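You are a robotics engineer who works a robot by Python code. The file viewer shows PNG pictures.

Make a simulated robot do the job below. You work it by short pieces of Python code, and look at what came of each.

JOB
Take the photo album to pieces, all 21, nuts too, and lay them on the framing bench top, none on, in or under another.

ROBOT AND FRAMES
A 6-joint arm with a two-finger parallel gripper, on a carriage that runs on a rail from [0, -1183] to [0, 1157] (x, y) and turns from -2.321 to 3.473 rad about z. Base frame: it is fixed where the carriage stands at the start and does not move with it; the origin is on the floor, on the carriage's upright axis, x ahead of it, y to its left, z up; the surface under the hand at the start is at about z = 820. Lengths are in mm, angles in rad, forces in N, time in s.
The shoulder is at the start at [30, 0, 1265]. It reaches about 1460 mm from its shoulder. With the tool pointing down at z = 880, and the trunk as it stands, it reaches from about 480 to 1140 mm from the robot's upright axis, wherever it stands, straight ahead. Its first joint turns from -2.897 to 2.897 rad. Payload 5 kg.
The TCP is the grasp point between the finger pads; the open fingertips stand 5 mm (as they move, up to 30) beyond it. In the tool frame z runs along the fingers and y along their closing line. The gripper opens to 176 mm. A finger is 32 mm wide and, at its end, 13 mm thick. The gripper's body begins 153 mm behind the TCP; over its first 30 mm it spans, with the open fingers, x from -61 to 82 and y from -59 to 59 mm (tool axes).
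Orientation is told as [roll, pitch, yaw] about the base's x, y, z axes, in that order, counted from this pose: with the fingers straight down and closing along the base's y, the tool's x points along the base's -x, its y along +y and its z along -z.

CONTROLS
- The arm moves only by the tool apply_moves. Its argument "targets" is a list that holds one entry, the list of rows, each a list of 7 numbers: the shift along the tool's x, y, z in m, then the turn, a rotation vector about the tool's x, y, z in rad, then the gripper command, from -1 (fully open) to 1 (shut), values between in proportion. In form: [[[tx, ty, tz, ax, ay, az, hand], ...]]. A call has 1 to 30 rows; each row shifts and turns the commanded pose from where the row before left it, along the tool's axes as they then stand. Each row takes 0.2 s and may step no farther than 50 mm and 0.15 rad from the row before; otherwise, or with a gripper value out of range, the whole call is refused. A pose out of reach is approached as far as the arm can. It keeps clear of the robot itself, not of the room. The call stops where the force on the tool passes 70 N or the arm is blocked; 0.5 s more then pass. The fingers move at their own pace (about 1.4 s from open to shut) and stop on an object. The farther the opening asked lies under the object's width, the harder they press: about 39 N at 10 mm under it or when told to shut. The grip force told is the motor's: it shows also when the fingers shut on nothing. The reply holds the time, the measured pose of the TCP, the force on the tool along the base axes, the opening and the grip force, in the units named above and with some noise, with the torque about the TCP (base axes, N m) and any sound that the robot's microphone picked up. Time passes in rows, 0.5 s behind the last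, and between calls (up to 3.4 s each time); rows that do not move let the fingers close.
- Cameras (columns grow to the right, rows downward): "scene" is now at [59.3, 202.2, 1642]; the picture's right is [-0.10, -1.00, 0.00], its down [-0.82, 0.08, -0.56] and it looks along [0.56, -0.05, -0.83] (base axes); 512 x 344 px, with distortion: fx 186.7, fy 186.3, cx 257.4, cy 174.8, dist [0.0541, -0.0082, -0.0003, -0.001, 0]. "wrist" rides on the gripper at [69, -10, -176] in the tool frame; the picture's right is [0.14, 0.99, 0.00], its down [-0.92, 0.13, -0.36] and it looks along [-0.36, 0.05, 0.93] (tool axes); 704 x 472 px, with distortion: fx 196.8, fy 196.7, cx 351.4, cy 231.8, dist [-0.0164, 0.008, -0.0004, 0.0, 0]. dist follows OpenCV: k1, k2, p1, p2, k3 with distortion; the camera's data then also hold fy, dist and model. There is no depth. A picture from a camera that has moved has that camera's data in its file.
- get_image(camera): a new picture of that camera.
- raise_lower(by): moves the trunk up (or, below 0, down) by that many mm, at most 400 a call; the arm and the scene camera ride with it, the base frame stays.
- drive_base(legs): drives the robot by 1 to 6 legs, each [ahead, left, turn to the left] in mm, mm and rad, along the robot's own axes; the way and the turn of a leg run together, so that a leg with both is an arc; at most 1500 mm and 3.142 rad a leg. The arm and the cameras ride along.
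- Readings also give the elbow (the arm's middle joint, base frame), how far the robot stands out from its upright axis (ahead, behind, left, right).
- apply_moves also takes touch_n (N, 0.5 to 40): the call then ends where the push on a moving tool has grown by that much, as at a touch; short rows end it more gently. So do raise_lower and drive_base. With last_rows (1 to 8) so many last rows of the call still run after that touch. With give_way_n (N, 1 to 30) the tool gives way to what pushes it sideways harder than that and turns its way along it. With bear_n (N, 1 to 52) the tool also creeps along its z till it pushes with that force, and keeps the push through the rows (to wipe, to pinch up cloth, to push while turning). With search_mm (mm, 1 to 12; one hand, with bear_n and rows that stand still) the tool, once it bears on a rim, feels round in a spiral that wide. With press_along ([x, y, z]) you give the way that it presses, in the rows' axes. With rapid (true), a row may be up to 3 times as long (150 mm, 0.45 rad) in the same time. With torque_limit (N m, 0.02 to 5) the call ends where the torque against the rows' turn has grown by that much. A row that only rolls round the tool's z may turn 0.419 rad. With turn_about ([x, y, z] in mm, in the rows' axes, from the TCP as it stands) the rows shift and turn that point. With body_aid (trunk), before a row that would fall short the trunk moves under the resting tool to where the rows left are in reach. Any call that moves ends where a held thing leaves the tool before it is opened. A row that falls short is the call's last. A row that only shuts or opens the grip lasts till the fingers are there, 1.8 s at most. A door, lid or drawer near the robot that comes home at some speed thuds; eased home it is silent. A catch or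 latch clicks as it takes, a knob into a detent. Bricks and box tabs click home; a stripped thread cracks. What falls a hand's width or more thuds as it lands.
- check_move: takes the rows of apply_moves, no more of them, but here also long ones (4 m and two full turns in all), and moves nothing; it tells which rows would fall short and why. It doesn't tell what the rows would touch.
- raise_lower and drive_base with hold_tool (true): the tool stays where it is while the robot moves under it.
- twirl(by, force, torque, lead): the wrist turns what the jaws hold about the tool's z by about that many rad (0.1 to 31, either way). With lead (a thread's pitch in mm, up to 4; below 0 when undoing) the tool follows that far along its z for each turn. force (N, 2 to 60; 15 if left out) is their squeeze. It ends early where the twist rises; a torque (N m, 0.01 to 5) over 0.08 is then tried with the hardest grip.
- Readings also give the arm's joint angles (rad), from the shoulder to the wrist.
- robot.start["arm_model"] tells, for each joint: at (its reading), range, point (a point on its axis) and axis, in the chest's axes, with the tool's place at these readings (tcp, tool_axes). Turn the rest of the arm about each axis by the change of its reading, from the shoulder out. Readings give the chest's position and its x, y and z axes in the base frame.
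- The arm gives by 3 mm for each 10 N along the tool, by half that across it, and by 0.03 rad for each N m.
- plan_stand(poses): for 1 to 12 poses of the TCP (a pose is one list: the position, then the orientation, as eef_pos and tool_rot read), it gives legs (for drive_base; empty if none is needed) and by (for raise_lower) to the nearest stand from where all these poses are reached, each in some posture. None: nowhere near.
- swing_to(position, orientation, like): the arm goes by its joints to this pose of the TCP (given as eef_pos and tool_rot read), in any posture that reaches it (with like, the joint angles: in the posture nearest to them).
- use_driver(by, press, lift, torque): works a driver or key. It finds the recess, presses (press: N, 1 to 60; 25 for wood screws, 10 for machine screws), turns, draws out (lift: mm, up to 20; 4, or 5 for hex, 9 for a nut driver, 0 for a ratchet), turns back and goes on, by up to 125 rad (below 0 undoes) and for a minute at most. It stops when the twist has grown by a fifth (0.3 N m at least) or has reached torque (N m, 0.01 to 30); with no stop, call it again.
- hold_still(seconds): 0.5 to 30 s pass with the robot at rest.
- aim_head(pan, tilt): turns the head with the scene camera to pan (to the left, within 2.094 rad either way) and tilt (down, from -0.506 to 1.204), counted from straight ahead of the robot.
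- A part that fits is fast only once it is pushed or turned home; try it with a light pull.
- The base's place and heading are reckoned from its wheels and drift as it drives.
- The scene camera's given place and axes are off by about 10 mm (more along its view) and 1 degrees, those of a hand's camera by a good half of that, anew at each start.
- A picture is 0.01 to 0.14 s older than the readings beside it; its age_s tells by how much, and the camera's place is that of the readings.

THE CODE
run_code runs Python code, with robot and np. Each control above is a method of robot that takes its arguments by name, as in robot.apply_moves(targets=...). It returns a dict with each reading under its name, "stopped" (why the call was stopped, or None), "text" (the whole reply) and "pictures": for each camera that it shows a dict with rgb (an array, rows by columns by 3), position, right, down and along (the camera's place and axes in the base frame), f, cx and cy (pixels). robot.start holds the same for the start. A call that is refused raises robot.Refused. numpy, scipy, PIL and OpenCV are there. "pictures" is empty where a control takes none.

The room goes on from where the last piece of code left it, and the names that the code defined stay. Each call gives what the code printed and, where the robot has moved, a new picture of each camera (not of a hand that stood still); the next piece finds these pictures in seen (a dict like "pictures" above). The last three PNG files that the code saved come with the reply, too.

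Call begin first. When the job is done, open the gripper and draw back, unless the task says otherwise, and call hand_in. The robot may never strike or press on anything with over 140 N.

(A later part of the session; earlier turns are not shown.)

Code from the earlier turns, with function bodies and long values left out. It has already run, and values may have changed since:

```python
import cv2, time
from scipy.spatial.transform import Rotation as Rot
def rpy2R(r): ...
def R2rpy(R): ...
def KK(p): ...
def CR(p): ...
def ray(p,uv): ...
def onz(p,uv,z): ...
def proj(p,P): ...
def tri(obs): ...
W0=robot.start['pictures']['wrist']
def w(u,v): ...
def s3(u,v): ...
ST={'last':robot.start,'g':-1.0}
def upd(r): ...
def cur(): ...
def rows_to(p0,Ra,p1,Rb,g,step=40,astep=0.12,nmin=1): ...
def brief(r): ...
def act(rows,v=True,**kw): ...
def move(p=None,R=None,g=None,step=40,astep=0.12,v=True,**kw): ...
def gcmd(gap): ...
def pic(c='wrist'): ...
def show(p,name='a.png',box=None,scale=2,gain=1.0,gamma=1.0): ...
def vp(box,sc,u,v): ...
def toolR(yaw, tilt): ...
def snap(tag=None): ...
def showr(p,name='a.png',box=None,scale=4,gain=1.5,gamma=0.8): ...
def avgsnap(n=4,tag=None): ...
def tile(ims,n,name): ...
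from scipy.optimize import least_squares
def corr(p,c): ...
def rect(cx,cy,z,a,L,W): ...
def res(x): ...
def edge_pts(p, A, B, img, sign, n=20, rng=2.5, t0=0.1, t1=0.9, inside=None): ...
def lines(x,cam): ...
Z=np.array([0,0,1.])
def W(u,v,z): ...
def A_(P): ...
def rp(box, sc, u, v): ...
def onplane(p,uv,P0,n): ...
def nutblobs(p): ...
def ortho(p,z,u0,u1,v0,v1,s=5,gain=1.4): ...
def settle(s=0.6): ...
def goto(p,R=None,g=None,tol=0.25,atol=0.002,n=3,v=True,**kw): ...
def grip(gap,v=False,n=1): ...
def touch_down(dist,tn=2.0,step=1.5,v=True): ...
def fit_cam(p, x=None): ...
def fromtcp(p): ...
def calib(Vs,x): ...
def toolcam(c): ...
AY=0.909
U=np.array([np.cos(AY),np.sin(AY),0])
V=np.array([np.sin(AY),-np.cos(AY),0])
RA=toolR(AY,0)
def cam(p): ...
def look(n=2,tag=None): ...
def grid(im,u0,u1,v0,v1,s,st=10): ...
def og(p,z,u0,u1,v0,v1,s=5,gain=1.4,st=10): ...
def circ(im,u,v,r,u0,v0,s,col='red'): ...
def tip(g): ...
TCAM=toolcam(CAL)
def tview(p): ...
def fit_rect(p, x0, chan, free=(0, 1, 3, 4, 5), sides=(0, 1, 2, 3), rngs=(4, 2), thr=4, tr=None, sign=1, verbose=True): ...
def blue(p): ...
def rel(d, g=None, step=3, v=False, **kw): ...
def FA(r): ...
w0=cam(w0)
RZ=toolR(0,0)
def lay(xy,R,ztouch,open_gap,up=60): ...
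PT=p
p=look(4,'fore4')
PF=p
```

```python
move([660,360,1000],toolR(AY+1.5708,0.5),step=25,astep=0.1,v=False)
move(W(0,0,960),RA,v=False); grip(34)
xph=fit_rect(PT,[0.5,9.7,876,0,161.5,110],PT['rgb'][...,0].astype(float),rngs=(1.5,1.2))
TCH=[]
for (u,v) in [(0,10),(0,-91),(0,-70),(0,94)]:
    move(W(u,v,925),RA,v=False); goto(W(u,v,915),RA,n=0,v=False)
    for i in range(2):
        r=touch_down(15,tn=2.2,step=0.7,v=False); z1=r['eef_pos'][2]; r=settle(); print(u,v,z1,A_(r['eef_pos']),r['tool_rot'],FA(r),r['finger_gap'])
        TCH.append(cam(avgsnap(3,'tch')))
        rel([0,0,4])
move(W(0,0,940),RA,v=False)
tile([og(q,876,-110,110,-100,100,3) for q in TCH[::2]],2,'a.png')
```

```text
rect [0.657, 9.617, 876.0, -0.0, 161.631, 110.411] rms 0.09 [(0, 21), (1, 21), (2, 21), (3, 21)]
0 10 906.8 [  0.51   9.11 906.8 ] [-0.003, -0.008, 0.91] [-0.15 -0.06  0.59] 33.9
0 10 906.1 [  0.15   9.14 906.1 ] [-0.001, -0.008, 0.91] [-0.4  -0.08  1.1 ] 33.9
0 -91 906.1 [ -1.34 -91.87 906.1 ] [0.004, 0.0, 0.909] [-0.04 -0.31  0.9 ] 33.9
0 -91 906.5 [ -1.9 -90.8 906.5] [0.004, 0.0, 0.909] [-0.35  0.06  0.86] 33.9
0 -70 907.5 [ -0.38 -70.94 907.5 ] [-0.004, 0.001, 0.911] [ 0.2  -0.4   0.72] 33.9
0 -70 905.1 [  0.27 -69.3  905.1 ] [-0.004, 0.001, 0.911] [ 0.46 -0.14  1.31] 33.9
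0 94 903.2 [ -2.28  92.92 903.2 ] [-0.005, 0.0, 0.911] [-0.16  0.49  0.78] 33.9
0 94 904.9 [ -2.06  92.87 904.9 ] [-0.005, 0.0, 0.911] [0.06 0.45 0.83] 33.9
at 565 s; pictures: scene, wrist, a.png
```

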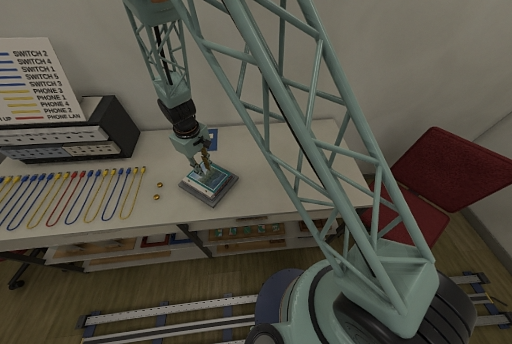

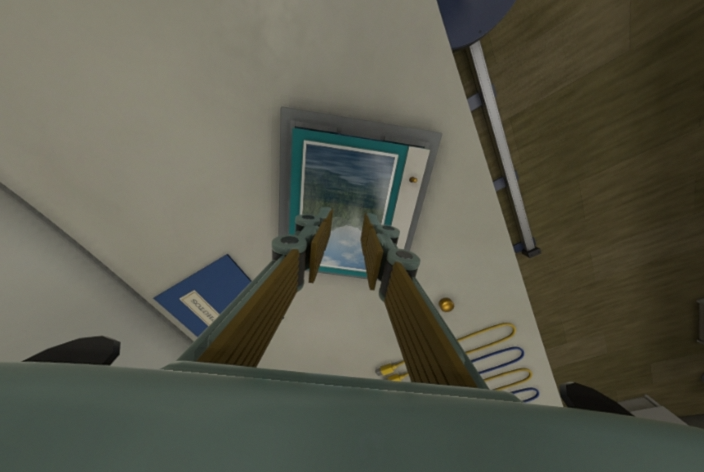

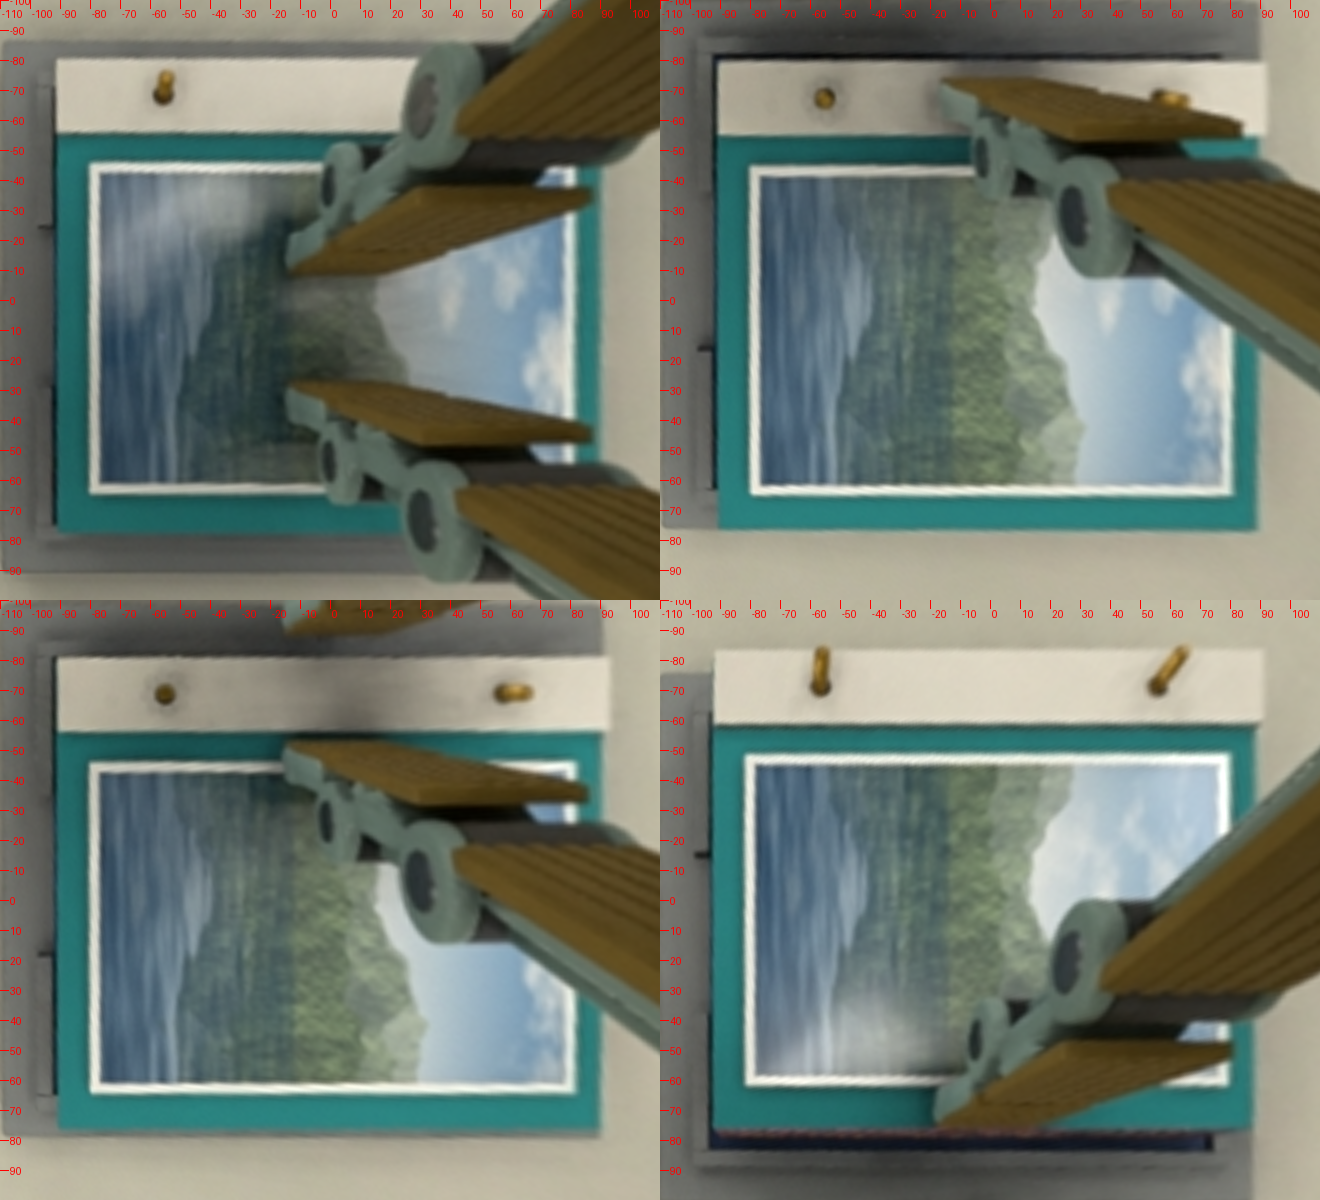

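```python
from matplotlib.path import Path as _P
```

```text
Traceback (most recent call last):
  File "code36", line 2, in <module>
    from matplotlib.path import Path as _P
ModuleNotFoundError: No module named 'matplotlib'
at 565 s; pictures: none, as the robot has not moved
```

```python
def finger_mask(gap):
    m=np.zeros((472,704),np.uint8); t=tip(gap)
    for sg in (-1,1):
        for (z0,z1,y0,y1,hx) in [(t+1,t-30,gap/2-2,gap/2+17,19),(t-22,t-90,gap/2-1,gap/2+32,22)]:
            P=np.array([[x,sg*y,z] for x in(-hx,hx) for y in(y0,y1) for z in(z0,z1)])
            cv2.fillConvexPoly(m,cv2.convexHull(np.int32(proj(TCAM,P))),1)
        P=np.array([[x,sg*y,t-80] for x in(-22,22) for y in(gap/2,gap/2+30)]+[[x,sg*y,-150] for x in(-22,22) for y in(22,60)])
        cv2.fillConvexPoly(m,cv2.convexHull(np.int32(proj(TCAM,P))),1)
    m[355:]=1
    return m
def posed(p,d):
    # view with the TCP pose changed by d (shift in base axes, turn about the TCP)
    q=dict(p); q['tcp']=p['tcp']+d[:3]; q['R']=Rot.from_rotvec(d[3:]).as_matrix()@p['R']; return cam(q)
def rectlines(u0,u1,v0,v1,z,ch,sign=1,sides=(0,1,2,3)):
    P=np.array([W(u0,v0,z),W(u0,v1,z),W(u1,v1,z),W(u1,v0,z)])
    return [(P[k],P[(k+1)%4],ch,sign,P.mean(0)) for k in sides]
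def chans(p):
    a=p['rgb'].astype(float); return {'min':a.min(2),'lum':a.mean(2),'r':a[...,0],'sat':a.max(2)-a.min(2),'blue':a[...,2]-a[...,0]}
def pose_fit(p,L,rngs=(3,1.3),thr=6,v=False,prior=0.01):
    ch=chans(p); m=finger_mask(p['gap']); d=np.zeros(6)
    for rg in rngs:
        q=posed(p,d); E=[]
        for A,B,c,sg,ins in L:
            e=[a for a in edge_pts(q,A,B,ch[c],sg,n=int(np.linalg.norm(B-A)/3),rng=rg,inside=ins,t0=0.04,t1=0.96) if a[3]>thr and 0<=a[1][0]<703 and 0<=a[1][1]<471 and not m[int(a[1][1]+.5),int(a[1][0]+.5)]]
            if e: E.append((A,B,np.array([a[0] for a in e]),np.array([a[1] for a in e]),np.array([a[2] for a in e])))
        def f(d):
            q=posed(p,d); return np.concatenate([((proj(q,A+(B-A)*ts[:,None])-uv)*nr).sum(1) for A,B,ts,uv,nr in E]+[d[3:]/prior*0.15])
        s=least_squares(f,d,loss='soft_l1',f_scale=0.15,x_scale=[1,1,1,.005,.005,.005]); d=s.x
    q=posed(p,d); q['rms']=np.sqrt(np.mean(s.fun**2)); q['n']=[len(e[2]) for e in E]; q['d']=d
    return q
def tips(q):
    g=q['gap']; return A_(np.array([q['tcp']+q['R']@[0,sg*g/2,tip(g)] for sg in (1,-1)]))  # spine finger, fore finger
def rep(q):
    print('tcp',A_(q['tcp']),'rot(U,V,Z)',np.round(Rot.from_matrix(q['R']@RA.T).as_rotvec()@np.c_[U,V,Z],4).tolist(),'tips',tips(q)[:,1:].round(2).tolist(),'rms %.2f'%q['rms'],q['n'],'d',q['d'][:3])
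def photoL(z): return rectlines(-80.8,80.8,-45.7,64.7,z,'min')
for q in TCH+[PT]: rep(pose_fit(q,photoL(876)))
```

```text
tcp [  0.11   8.91 906.37] rot(U,V,Z) [-0.0129, 0.0074, 0.001] tips [[-7.66, 876.51], [26.24, 876.95]] rms 0.07 [36, 21, 17, 21] d [-0.41 -0.19 -0.43]
tcp [ -0.24   8.87 906.23] rot(U,V,Z) [-0.0126, 0.0064, 0.0015] tips [[-7.71, 876.38], [26.19, 876.8]] rms 0.07 [36, 20, 17, 20] d [-0.45 -0.14  0.13]
tcp [ -1.59 -92.64 906.54] rot(U,V,Z) [0.0037, -0.0038, -0.0008] tips [[-109.7, 876.96], [-75.8, 876.83]] rms 0.07 [36, 53, 20] d [-0.76  0.28  0.44]
tcp [ -0.89 -91.76 906.98] rot(U,V,Z) [0.0059, -0.0039, -0.0011] tips [[-108.89, 877.44], [-74.99, 877.24]] rms 0.07 [36, 53, 20] d [-0.14  1.39  0.48]
tcp [ -0.42 -70.26 906.29] rot(U,V,Z) [-0.0068, -0.0061, -0.0009] tips [[-87.0, 876.54], [-53.1, 876.77]] rms 0.08 [36, 47, 19] d [ 0.52 -0.46 -1.21]
tcp [ -0.01 -70.01 906.27] rot(U,V,Z) [-0.007, -0.0056, -0.0007] tips [[-86.75, 876.51], [-52.85, 876.75]] rms 0.08 [36, 47, 20] d [-0.73  0.22  1.17]
tcp [ -1.13  95.71 902.65] rot(U,V,Z) [-0.0057, -0.0023, 0.0016] tips [[78.93, 872.91], [112.83, 873.1]] rms 0.06 [36, 19, 43] d [ 2.91 -0.81 -0.55]
tcp [ -1.67  94.79 902.64] rot(U,V,Z) [-0.0058, -0.0015, 0.0006] tips [[78.01, 872.9], [111.91, 873.1]] rms 0.06 [36, 19, 43] d [ 1.75 -0.87 -2.26]
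tcp [ -0.02  -0.93 924.36] rot(U,V,Z) [-0.006, -0.008, -0.0032] tips [[-88.1, 918.53], [86.3, 919.58]] rms 0.07 [36, 53, 36, 53] d [-0.64 -0.14 -0.24]
at 565 s; pictures: none, as the robot has not moved
```

```python
QS=[pose_fit(q,photoL(876)) for q in TCH+[PT]]
def line_fit(QS,v0,z0,c,sg,vin,ur=(-85,-25),thr=4):
    rows=[]
    for q in QS:
        m=finger_mask(q['gap'])
        e=[a for a in edge_pts(q,W(ur[0],v0,z0),W(ur[1],v0,z0),chans(q)[c],sg,n=20,rng=2.0,inside=W(-50,vin,z0),t0=0,t1=1) if a[3]>thr and not m[int(a[1][1]),int(a[1][0])]]
        if len(e)<5: continue
        P=A_(onz(q,[a[1] for a in e],z0)); cp=A_(q['position']); v=np.median(P[:,1]); rows.append((v,(v-cp[1])/(cp[2]-z0)))
    rows=np.array(rows); print(rows.round(3).tolist())
    b=np.polyfit(rows[:,1],rows[:,0],1); print('v',b[1],'z',z0+b[0])
print('leaf fore'); line_fit(QS,77.3,874,'sat',1,0)
print('strip inner'); line_fit(QS,-55.7,877,'min',1,-67)
print('strip outer'); line_fit(QS,-80,877,'min',1,-67)
qf=dict(PF); bx=(180,30,540,230)
print(A_(onz(qf,[rp(bx,5,*a) for a in [(473,181),(1410,314),(690,88),(1262,170)]],876)))
print(A_(onplane(qf,[rp(bx,5,*a) for a in [(473,181),(473,191),(1410,314),(1410,324)]],W(0,64.7,0),V)))
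print(A_(onplane(qf,[rp(bx,5,*a) for a in [(358,210),(356,237),(353,263),(351,288),(1521,378),(1519,406),(1512,432),(1507,457)]],W(0,77.3,0),V)))
showr(PF,'a.png',(225,140,305,210),16,1.4,0.9); showr(PF,'b.png',(390,150,480,225),16,1.4,0.9)
```

```text
leaf fore
[[78.333, 0.306], [78.351, 0.306], [77.4, 0.762], [77.396, 0.755], [77.82, 0.669], [77.827, 0.668], [78.029, -0.111], [78.124, -0.105], [78.261, 0.319]]
v 78.24016254790875 z 873.2660306879047
strip inner
[[-55.064, -0.325], [-55.064, -0.325], [-55.7, 0.142], [-55.7, 0.136], [-55.599, 0.045], [-55.598, 0.044], [-54.79, -0.754], [-54.773, -0.749], [-55.013, -0.259]]
v -55.498668459342525 z 875.9309616390017
strip outer
[[-79.471, -0.441], [-79.463, -0.441], [-80.791, 0.023], [-80.794, 0.017], [-80.216, -0.072], [-80.213, -0.073], [-79.32, -0.873], [-79.317, -0.868], [-79.637, -0.366]]
v -80.44453690746523 z 875.4555371811575
[[-81.33  60.38 876.  ]
 [ 80.78  59.54 876.  ]
 [-78.82 -51.65 876.  ]
 [ 83.32 -45.62 876.  ]]
[[-79.04  64.7  877.4 ]
 [-78.87  64.7  875.67]
 [ 78.45  64.7  877.66]
 [ 78.69  64.7  876.03]]
[[-90.82  77.3  874.11]
 [-90.75  77.3  869.7 ]
 [-90.87  77.3  865.42]
 [-90.83  77.3  861.3 ]
 [ 90.12  77.3  874.49]
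 [ 90.49  77.3  870.23]
 [ 90.11  77.3  866.15]
 [ 89.98  77.3  862.25]]
at 565 s; pictures: a.png, b.png
```

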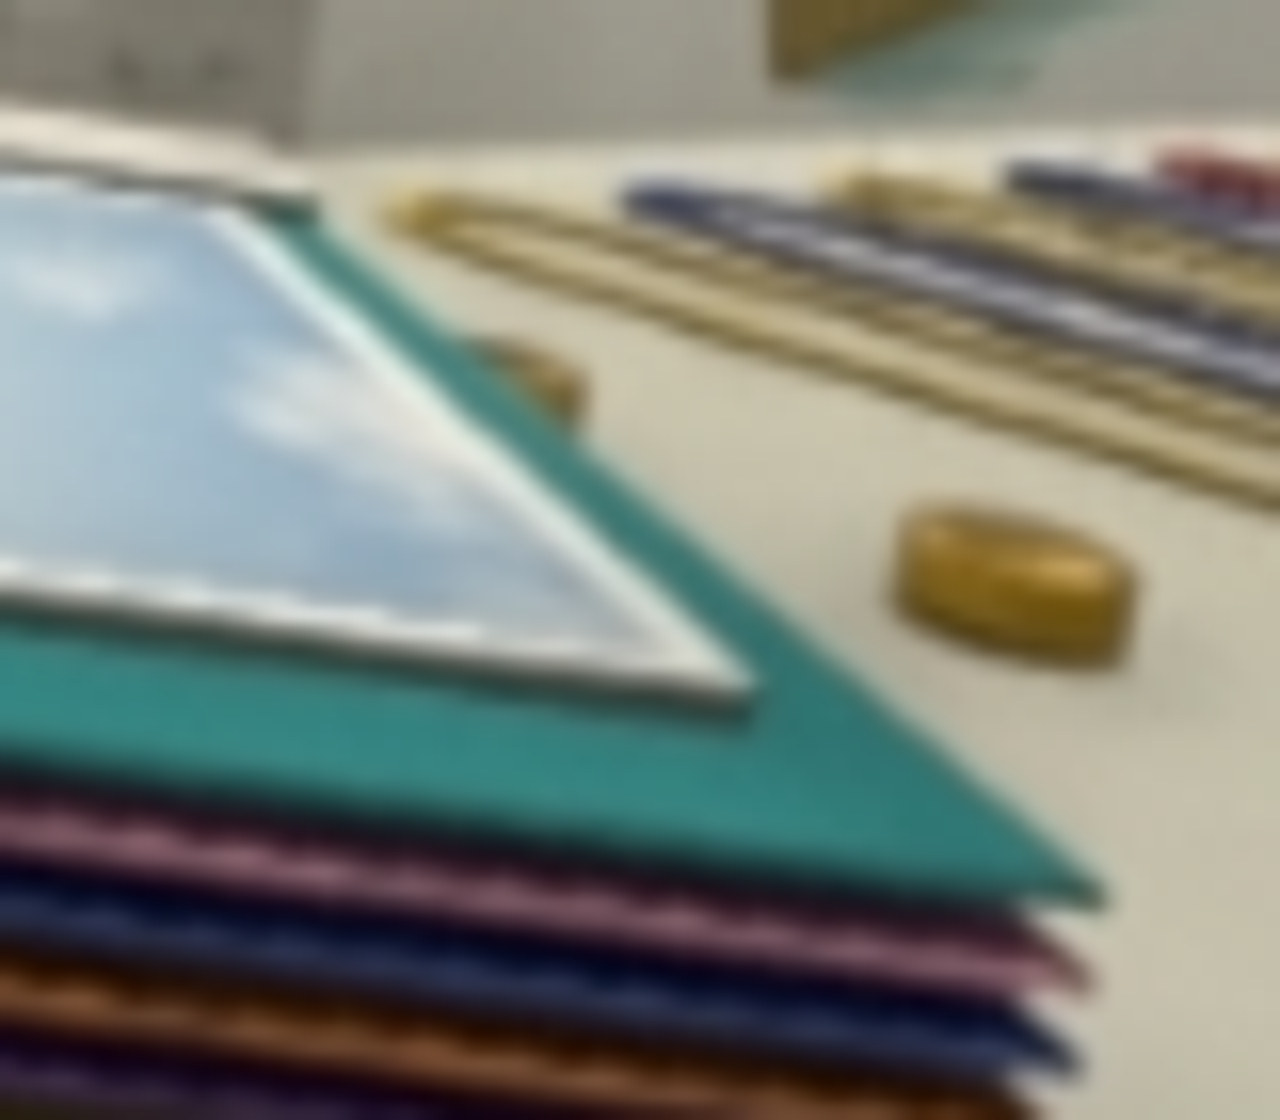

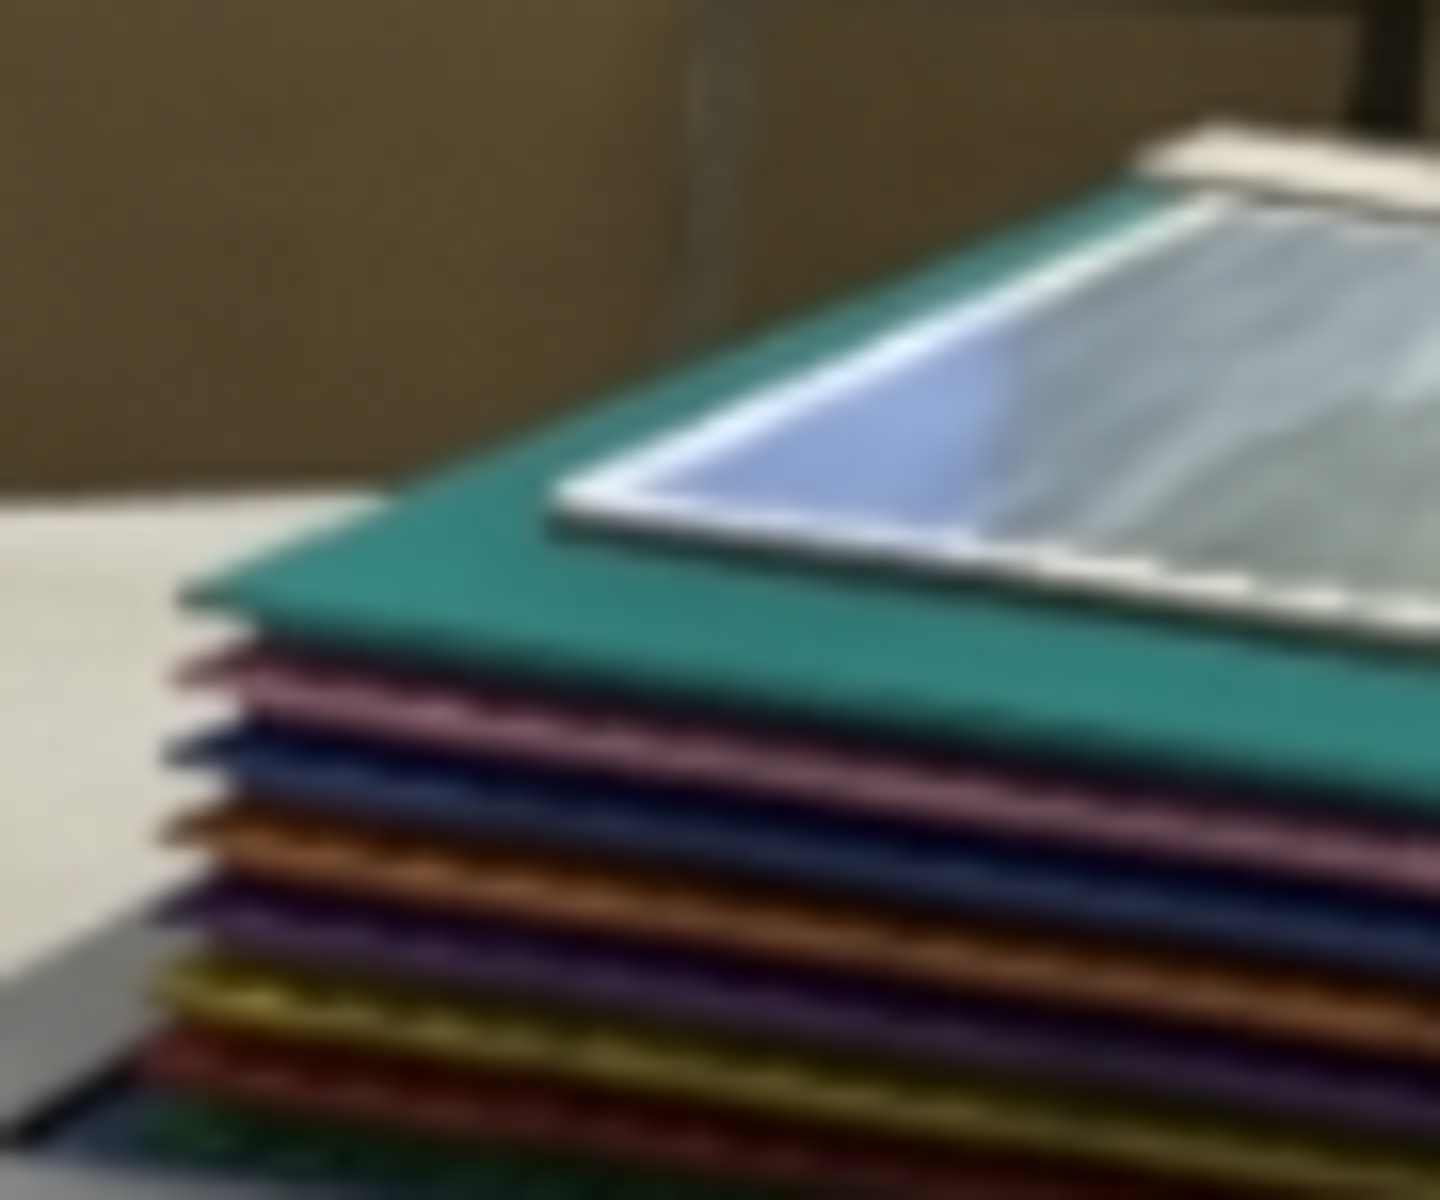

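```python
def strip_meas(q,z):
    out=[]; m=finger_mask(q['gap']); ch=chans(q)['min']
    for v0 in (-80,-55.6):
        e=[a for a in edge_pts(q,W(-85,v0,z),W(85,v0,z),ch,1,n=50,rng=2.8,inside=W(0,-67.7,z),t0=0,t1=1) if a[3]>4 and 0<=a[1][1]<471 and not m[int(a[1][1]),int(a[1][0])]]
        P=A_(onz(q,[a[1] for a in e],z)); b=np.polyfit(P[:,0],P[:,1],1); k=abs(np.polyval(b,P[:,0])-P[:,1])<0.6; b=np.polyfit(P[k,0],P[k,1],1); out.append(b)
    out=np.array(out); return out.mean(0), out[1,1]-out[0,1]
def relpose(q,pt,Rt,g=None,rot=True):
    # relative move that takes the seen pose q to the pose (pt,Rt)
    return act(rows_to(q['tcp'],q['R'],np.array(pt,float),Rt if rot else q['R'],ST['g'] if g is None else g,step=5)+[[0,0,0,0,0,0,ST['g'] if g is None else g]],v=False)
def seefit(z,n=2,rngs=(3.5,1.5)):
    p=look(n); q=pose_fit(p,photoL(z),rngs=rngs); return q
SU=98.6
def strip_align(z,gap=31,hov=3.0):
    ht=z+tip(gap)+hov
    for i in range(4):
        q=seefit(z); b,wd=strip_meas(q,z); tgt=W(SU,np.polyval(b,88),ht); Rt=toolR(AY-b[0],0)
        e=A_(q['tcp'])-A_(tgt); er=Rot.from_matrix(q['R']@Rt.T).as_rotvec()@np.c_[U,V,Z]
        print('strip',b.round(4).tolist(),round(wd,2),'err',e,er.round(4).tolist(),'rms %.2f'%q['rms'],q['n'],'dz %.1f'%q['d'][2])
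        if abs(e[0])<0.7 and abs(e[1])<0.6 and abs(er[2])<0.005 and max(abs(er[:2]))<0.009: return q,True
        if q['rms']>0.35: return q,False
        relpose(q,tgt,Rt)
    return q,False
move(W(SU,-67.7,940),RA,v=False); grip(31)
goto(W(SU,-67.7,876+tip(31)+6),RA,n=0)
q,ok=strip_align(876); rep(q); print(ok)
og(q,876,-110,130,-105,90,5).save('a.png')
```

```text
t 568.1 pos [607.8, 540.3, 911.5] rot [0.005, -0.003, 0.906] F [0.2, 0.0, -0.1] T [-0.01, -0.01, -0.03] gap 31.3 ff 0.0 stop None
strip [0.0018, -67.9699] 24.8 err [ 1.68 -0.61  4.  ] [0.0049, -0.0012, -0.0012] rms 0.14 [20, 52, 36, 53] dz 1.0
strip [0.0017, -67.9866] 24.77 err [-0.18 -0.2  -0.29] [-0.0078, -0.0046, 0.0074] rms 0.12 [20, 52, 32, 53] dz -0.2
strip [0.0014, -67.9634] 24.78 err [-0.27 -0.1  -0.14] [-0.0023, 0.0037, -0.0015] rms 0.10 [18, 52, 31, 53] dz -0.1
tcp [ 98.33 -67.94 908.41] rot(U,V,Z) [-0.0023, 0.0037, -0.0029] tips [[-83.52, 878.82], [-52.22, 878.89]] rms 0.10 [18, 52, 31, 53] d [ 1.33  2.32 -0.09]
True
at 571 s; pictures: scene, wrist, a.png
```

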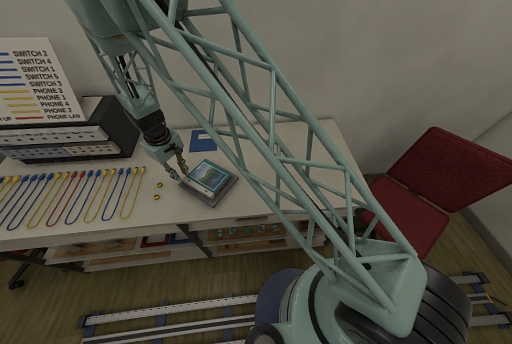

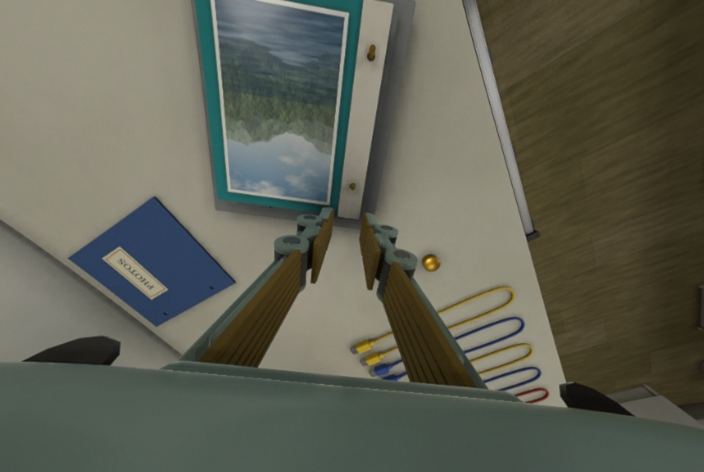

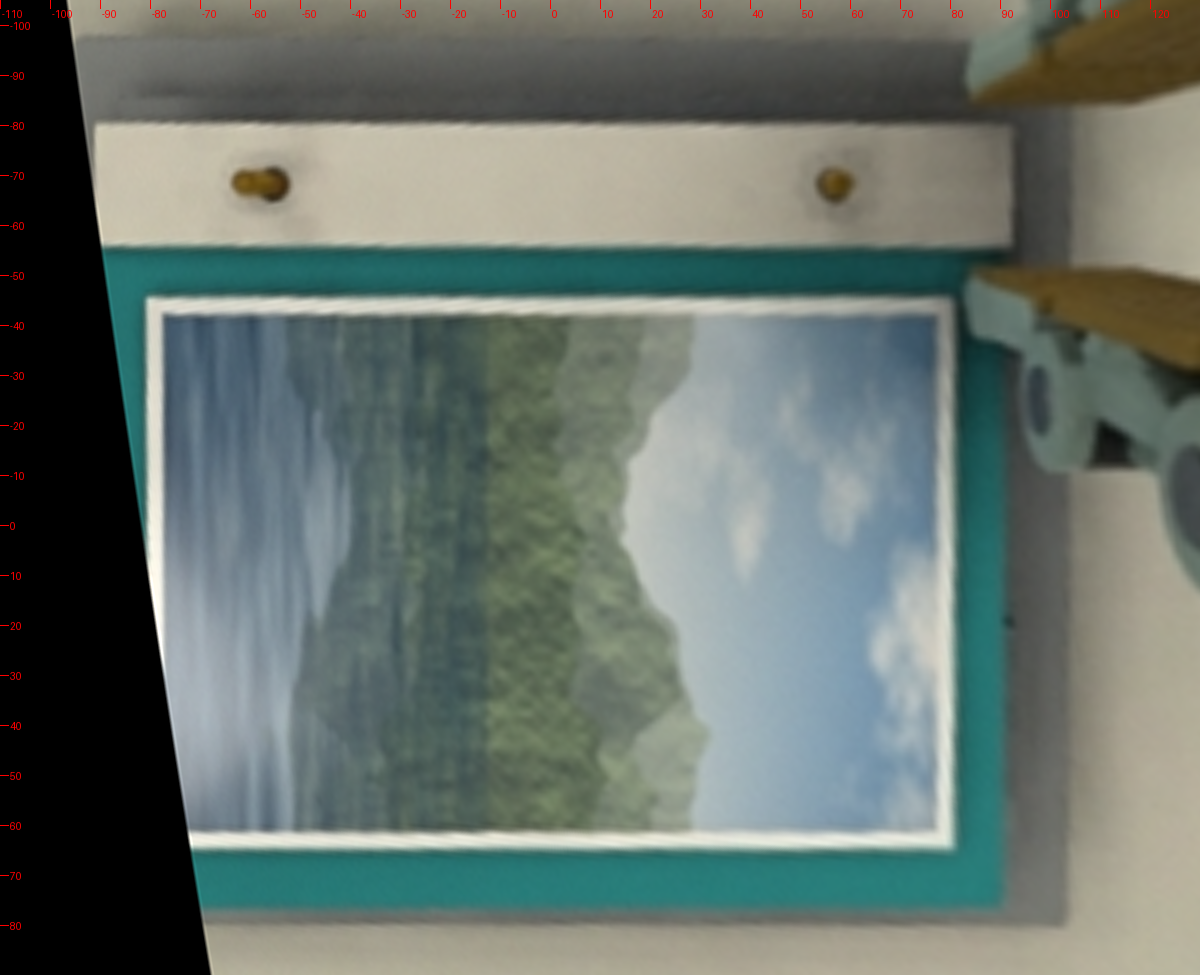

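```python
r=touch_down(7,tn=2.2,step=0.6); q=seefit(876); rep(q); print(FA(ST['last']))
```

```text
t 573.7 pos [608.0, 539.4, 904.1] rot [-0.005, -0.009, 0.91] F [-0.2, 0.4, 0.3] T [0.01, -0.02, -0.02] gap 31.3 ff 0.1 stop stopped in row 10: the force on the tool changed by as much as was asked; the commanded pose now lies on the row's line, as far along as the tool got
tcp [ 98.89 -68.38 904.18] rot(U,V,Z) [-0.0033, 0.0052, -0.0024] tips [[-83.93, 874.57], [-52.63, 874.68]] rms 0.14 [11, 51, 30, 53] d [0.43 1.74 0.08]
[ 0.36 -0.13  0.75]
at 574 s; pictures: scene, wrist
```

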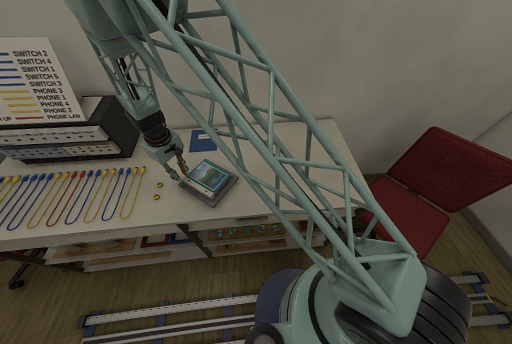

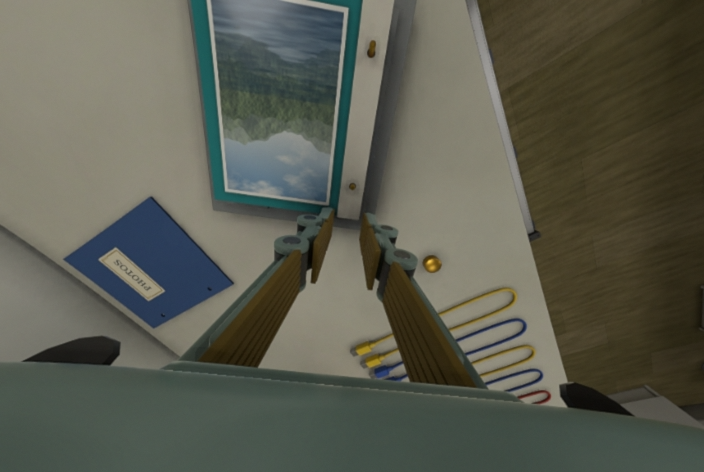

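```python
grip(17); r=settle(); print(r['finger_gap'],r['finger_force'],FA(r),r['wrist_torque'])
r=rel([0,0,5],step=1,touch_n=4); s=r['stopped']; r=settle(); print(A_(r['eef_pos']),r['finger_gap'],r['finger_force'],FA(r),r['wrist_torque'],s)
q=seefit(876); rep(q)
og(q,880,-110,130,-105,90,5).save('a.png')
```

```text
16.8 0.1 [-0.06  0.06  3.22] [-0.06, 0.02, 0.02]
[ 96.5  -67.32 906.9 ] 17.3 0.0 [0.28 0.01 0.03] [-0.01, 0.0, -0.01] None
tcp [ 99.3  -68.22 907.67] rot(U,V,Z) [0.004, -0.0016, -0.0029] tips [[-76.99, 878.9], [-59.69, 878.83]] rms 0.12 [16, 51, 35, 53] d [1.   2.76 0.87]
at 578 s; pictures: scene, wrist, a.png
```

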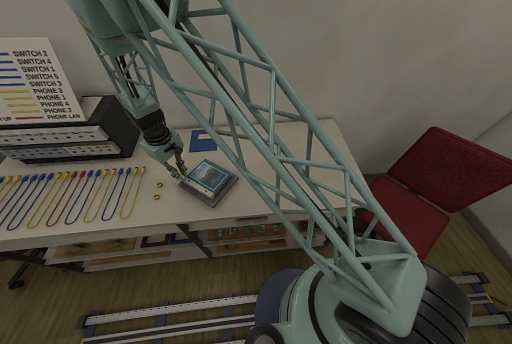

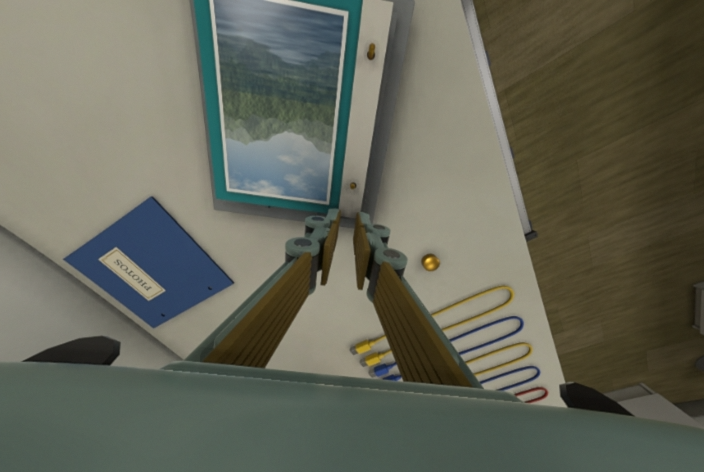

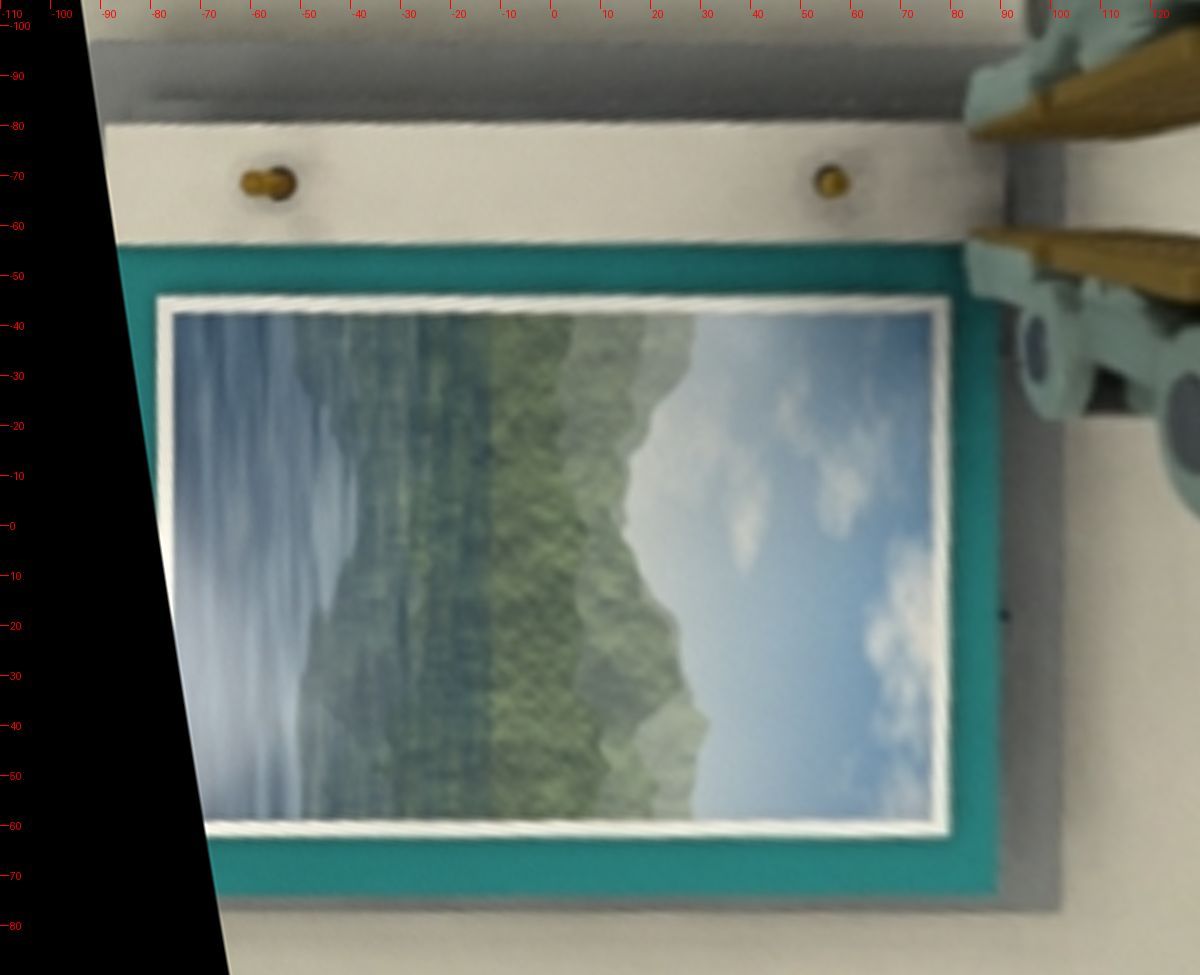

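```python
grip(44)
def probe(z,extra=0.9,dist=9):
    r=touch_down(dist,tn=2.5,step=0.6,v=False); 
    rel([0,0,-extra]); q=seefit(z); f=FA(ST['last']); return q,f
for pv in (-52,-54.5,-55.5,-56.5,-57.5,-59,-62):
    tg=W(SU,pv-22.2,876+tip(44)+3)
    for i in range(2):
        q=seefit(876); relpose(q,tg,RA)
    q,f=probe(876); print(pv,'pad v,z',tips(q)[1,1:],'u',A_(q['tcp'])[0].round(1),'F',f,'rot',np.round(Rot.from_matrix(q['R']@RA.T).as_rotvec()@np.c_[U,V,Z],4).tolist(),'rms %.2f'%q['rms'], strip_meas(q,876)[0][1].round(2))
    rel([0,0,6])
```

```text
-52 pad v,z [-53.13 875.54] u 98.3 F [ 0.24 -0.42  2.2 ] rot [0.001, 0.0044, -0.0023] rms 0.19 -68.59
-54.5 pad v,z [-54.01 874.83] u 98.1 F [-0.03 -0.14  2.39] rot [-0.004, 0.005, -0.0059] rms 0.13 -68.29
-55.5 pad v,z [-55.85 874.64] u 98.5 F [-0.12  0.38  2.19] rot [0.0028, -0.001, 0.0026] rms 0.20 -68.27
-56.5 pad v,z [-56.7  874.59] u 97.9 F [ 0.23 -0.38  2.58] rot [-0.0046, 0.003, 0.0025] rms 0.17 -68.04
-57.5 pad v,z [-57.78 876.71] u 99.0 F [ 0.35 -0.37  2.18] rot [0.0016, -0.0078, -0.0053] rms 0.13 -67.75
-59 pad v,z [-59.91 877.43] u 97.7 F [ 0.33 -0.51  2.49] rot [0.0007, 0.0041, 0.0028] rms 0.24 -67.76
-62 pad v,z [-62.41 876.89] u 98.3 F [-0.35  0.31  2.48] rot [0.0009, -0.0086, -0.0056] rms 0.11 -67.81
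at 624 s; pictures: scene, wrist
```

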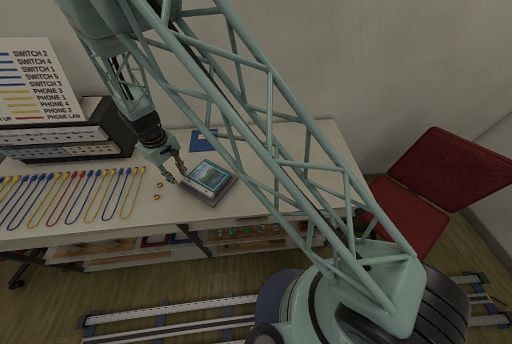

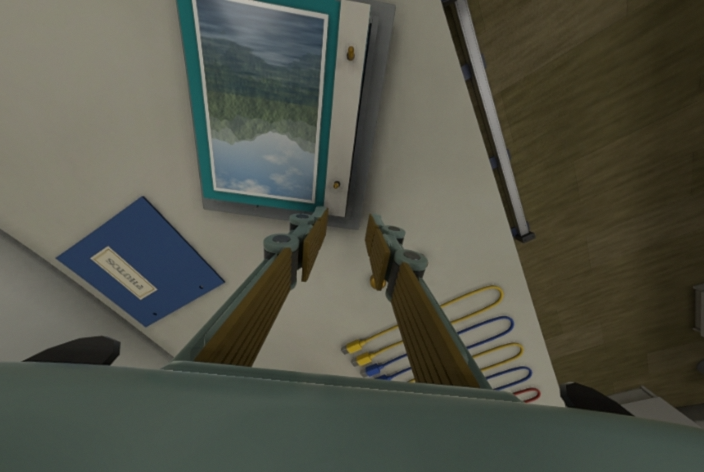

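```python
grip(31)
q,ok=strip_align(876)
q,f=probe(876,extra=0.9); rep(q); print(f)
for g in (27,23.8,20.6):
    grip(g); r=settle(); print(g,r['eef_pos'],r['finger_gap'],r['finger_force'],FA(r),r['wrist_torque'])
    q=seefit(876); rep(q)
    if r['finger_force']>5: break
og(q,876,30,130,-105,-25,12).save('a.png')
```

```text
strip [-0.0041, -67.8025] 24.9 err [ -0.69 -16.52   2.74] [0.0005, -0.0085, -0.01] rms 0.11 [21, 52, 34, 53] dz -0.0
strip [-0.006, -67.782] 24.77 err [0.77 0.43 0.03] [-0.0025, 0.0047, -0.0025] rms 0.11 [15, 51, 33, 53] dz -0.2
strip [-0.0056, -67.7778] 24.8 err [-0.54  0.15 -0.05] [0.005, -0.0009, -0.0026] rms 0.19 [20, 52, 30, 53] dz 0.1
tcp [ 98.14 -68.95 904.08] rot(U,V,Z) [0.0028, -0.0004, 0.0035] tips [[-84.44, 874.58], [-53.64, 874.49]] rms 0.18 [14, 51, 27, 53] d [ 1.81  1.89 -0.02]
[ 0.1  -0.28  2.47]
27 [605.7, 538.9, 903.8] 27.4 0.7 [0.23 0.83 2.07] [-0.06, -0.02, 0.0]
tcp [ 98.12 -67.61 903.85] rot(U,V,Z) [0.0015, -0.0011, -0.0067] tips [[-81.35, 874.47], [-53.95, 874.43]] rms 0.16 [15, 51, 27, 53] d [2.86 1.15 0.05]
23.8 [605.4, 538.0, 903.8] 24.3 0.1 [0.55 0.66 2.39] [-0.06, -0.06, 0.01]
tcp [ 98.04 -67.35 904.68] rot(U,V,Z) [0.0071, -0.0013, -0.0063] tips [[-79.71, 875.52], [-55.41, 875.35]] rms 0.17 [4, 51, 27, 53] d [3.32 1.83 0.88]
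20.6 [605.4, 537.9, 903.9] 24.3 9.6 [0.16 0.4  0.48] [-0.05, -0.04, 0.01]
tcp [ 98.2  -67.39 903.61] rot(U,V,Z) [-0.0005, -0.0026, -0.0067] tips [[-79.53, 874.36], [-55.23, 874.37]] rms 0.21 [16, 51, 27, 53] d [ 3.38  2.09 -0.29]
at 637 s; pictures: scene, wrist, a.png
```

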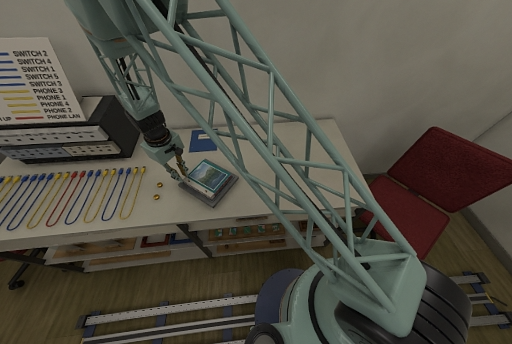

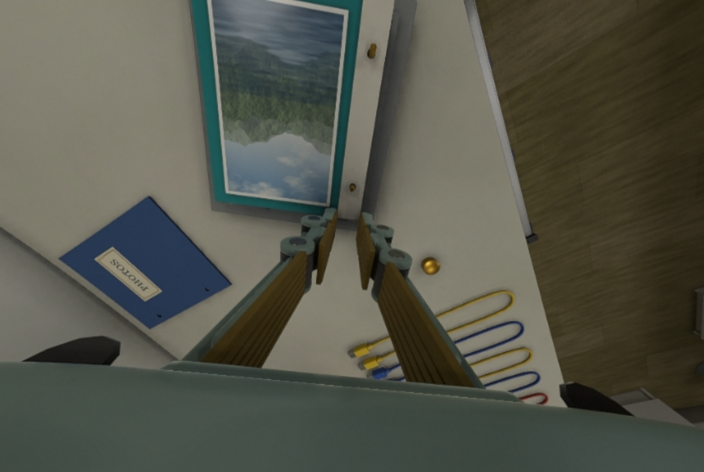

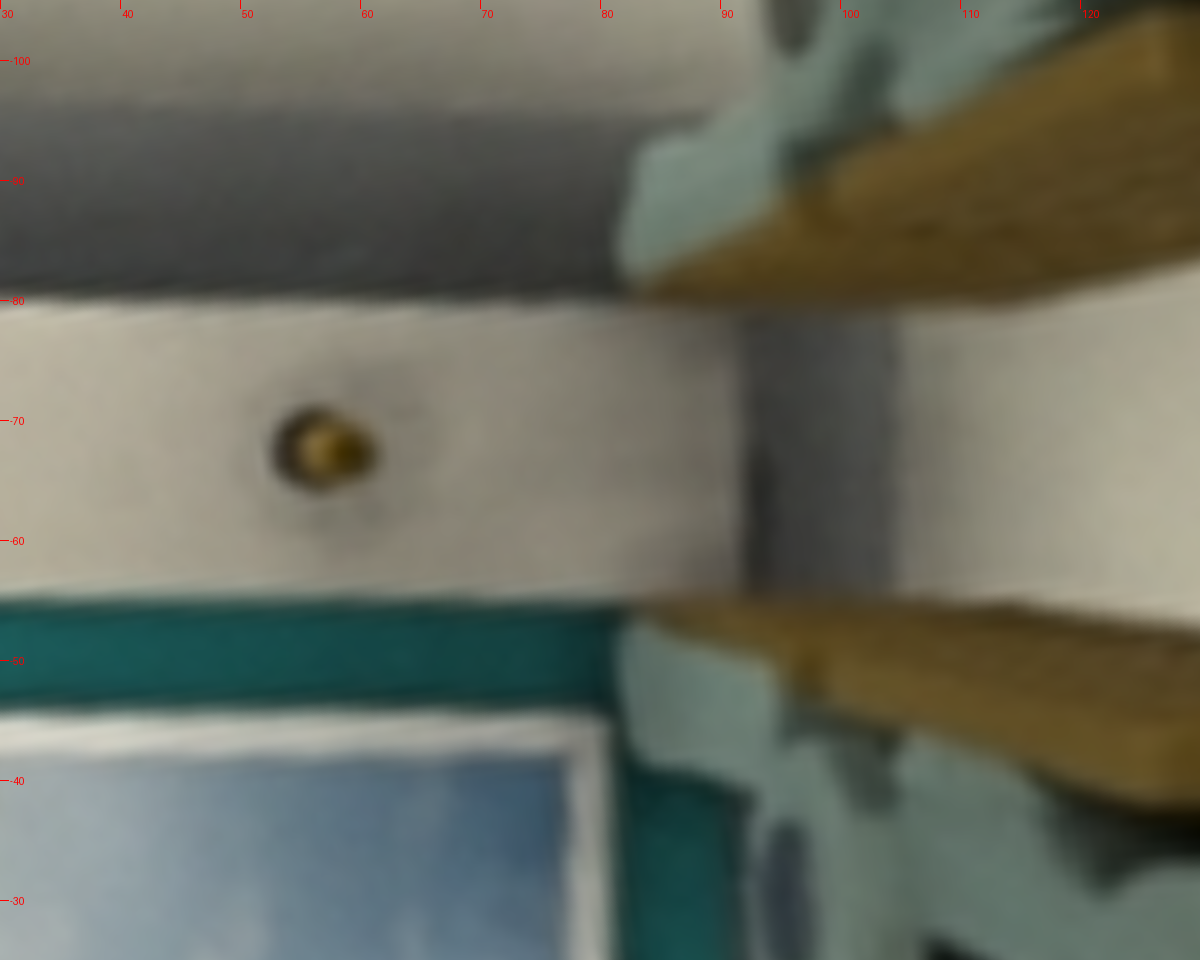

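```python
PG=q
for d in (4,6,12):
    r=rel([0,0,d],step=1,touch_n=4); s=r['stopped']; r=settle(); print(A_(r['eef_pos']),r['finger_gap'],r['finger_force'],FA(r),r['wrist_torque'],s)
    if s or r['finger_force']<4: break
p=look(); tile([show(PG,'a.png',(290,0,430,250),4,1.5),show(p,'a.png',(290,0,430,250),4,1.5)],2,'a.png')
```

```text
[ 93.92 -69.99 907.8 ] 24.3 9.1 [-0.14  0.23 -0.16] [0.05, -0.02, 0.02] None
[ 96.38 -68.61 913.1 ] 24.3 9.0 [-0.09 -0.07 -0.23] [0.0, 0.0, 0.0] None
[ 96.09 -68.01 924.9 ] 24.3 9.1 [ 0.29 -0.29  0.15] [0.02, -0.01, 0.04] None
at 645 s; pictures: scene, wrist, a.png
```

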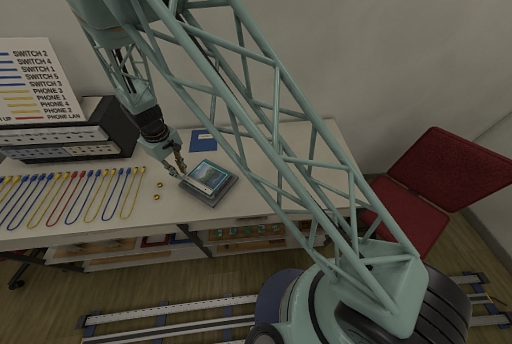

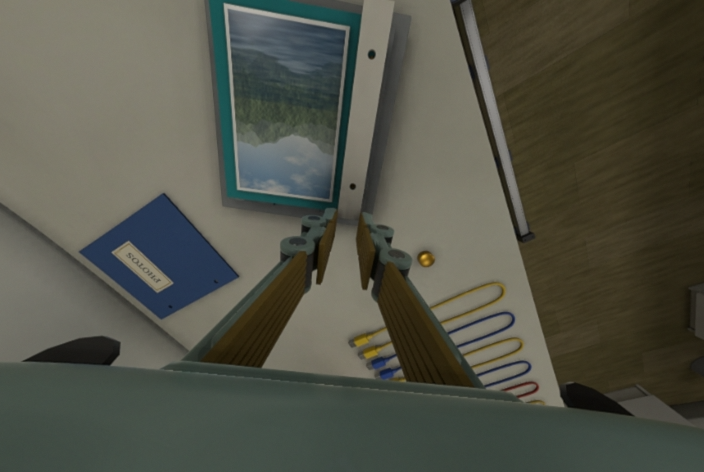

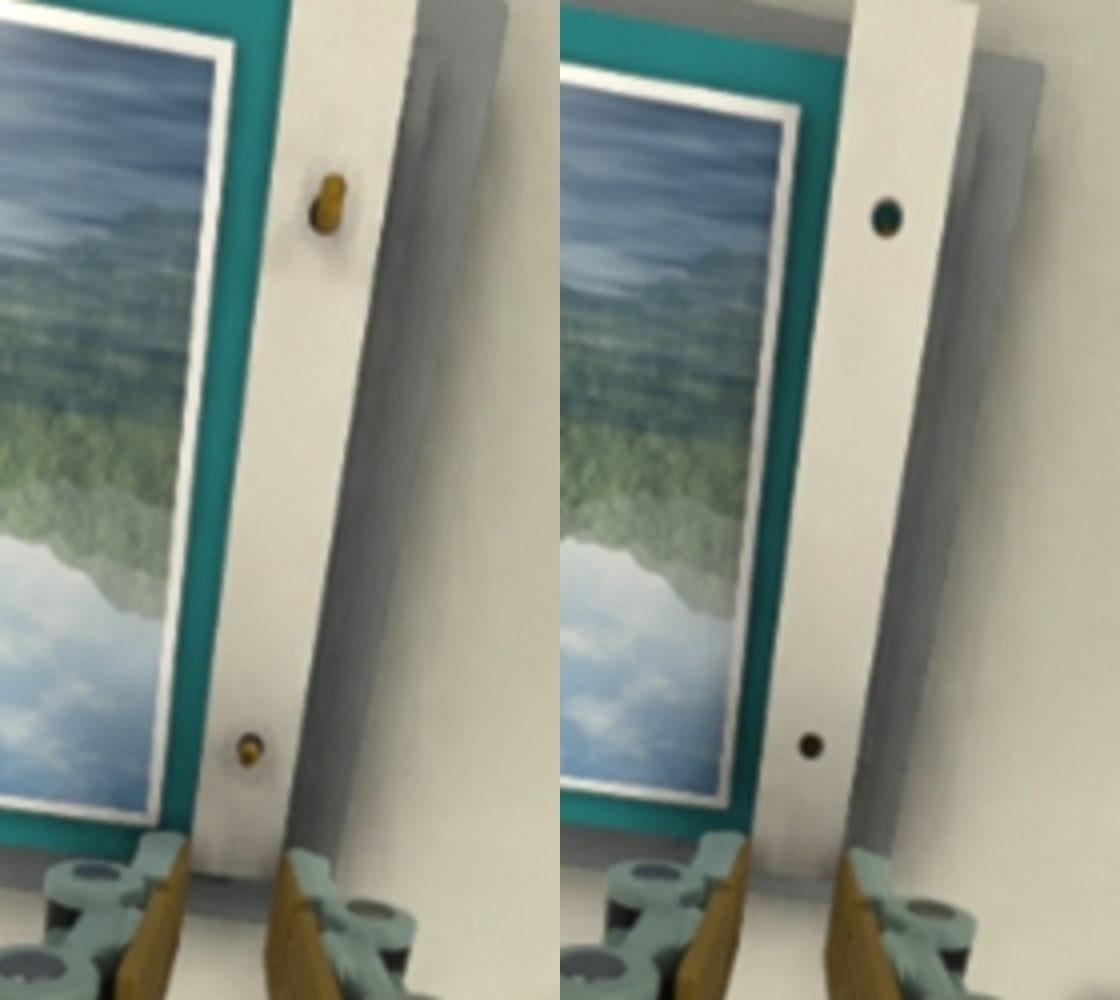

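```python
SSLOT=[(816,15),(816,65),(816,115),(816,165),(816,215),(613,185),(840,610),(840,660)]
def carry(xy,R,z=950,step=20):
    p0,_=cur()
    if p0[2]<z-3: rel([0,0,z-p0[2]],step=6)
    r=move([*xy,z],R,step=step,astep=0.06,v=False); print('carried',r['eef_pos'],r['finger_gap'],r['finger_force'],r['stopped']); return r
r=carry(SSLOT[0],RZ)
p=look(); show(p,'a.png',(200,0,500,260),3,1.3)
if r['finger_force']>4 and not r['stopped']:
    lay(SSLOT[0],RZ,820+tip(24),33)
```

```text
carried [820.0, 16.0, 947.7] 24.3 9.3 None
down [815.3, 13.9, 848.5] [0.7, -0.2, -0.8] 24.3 9.2 True
left [814.8, 13.7, 919.8] 32.5
at 661 s; pictures: scene, wrist, a.png
```

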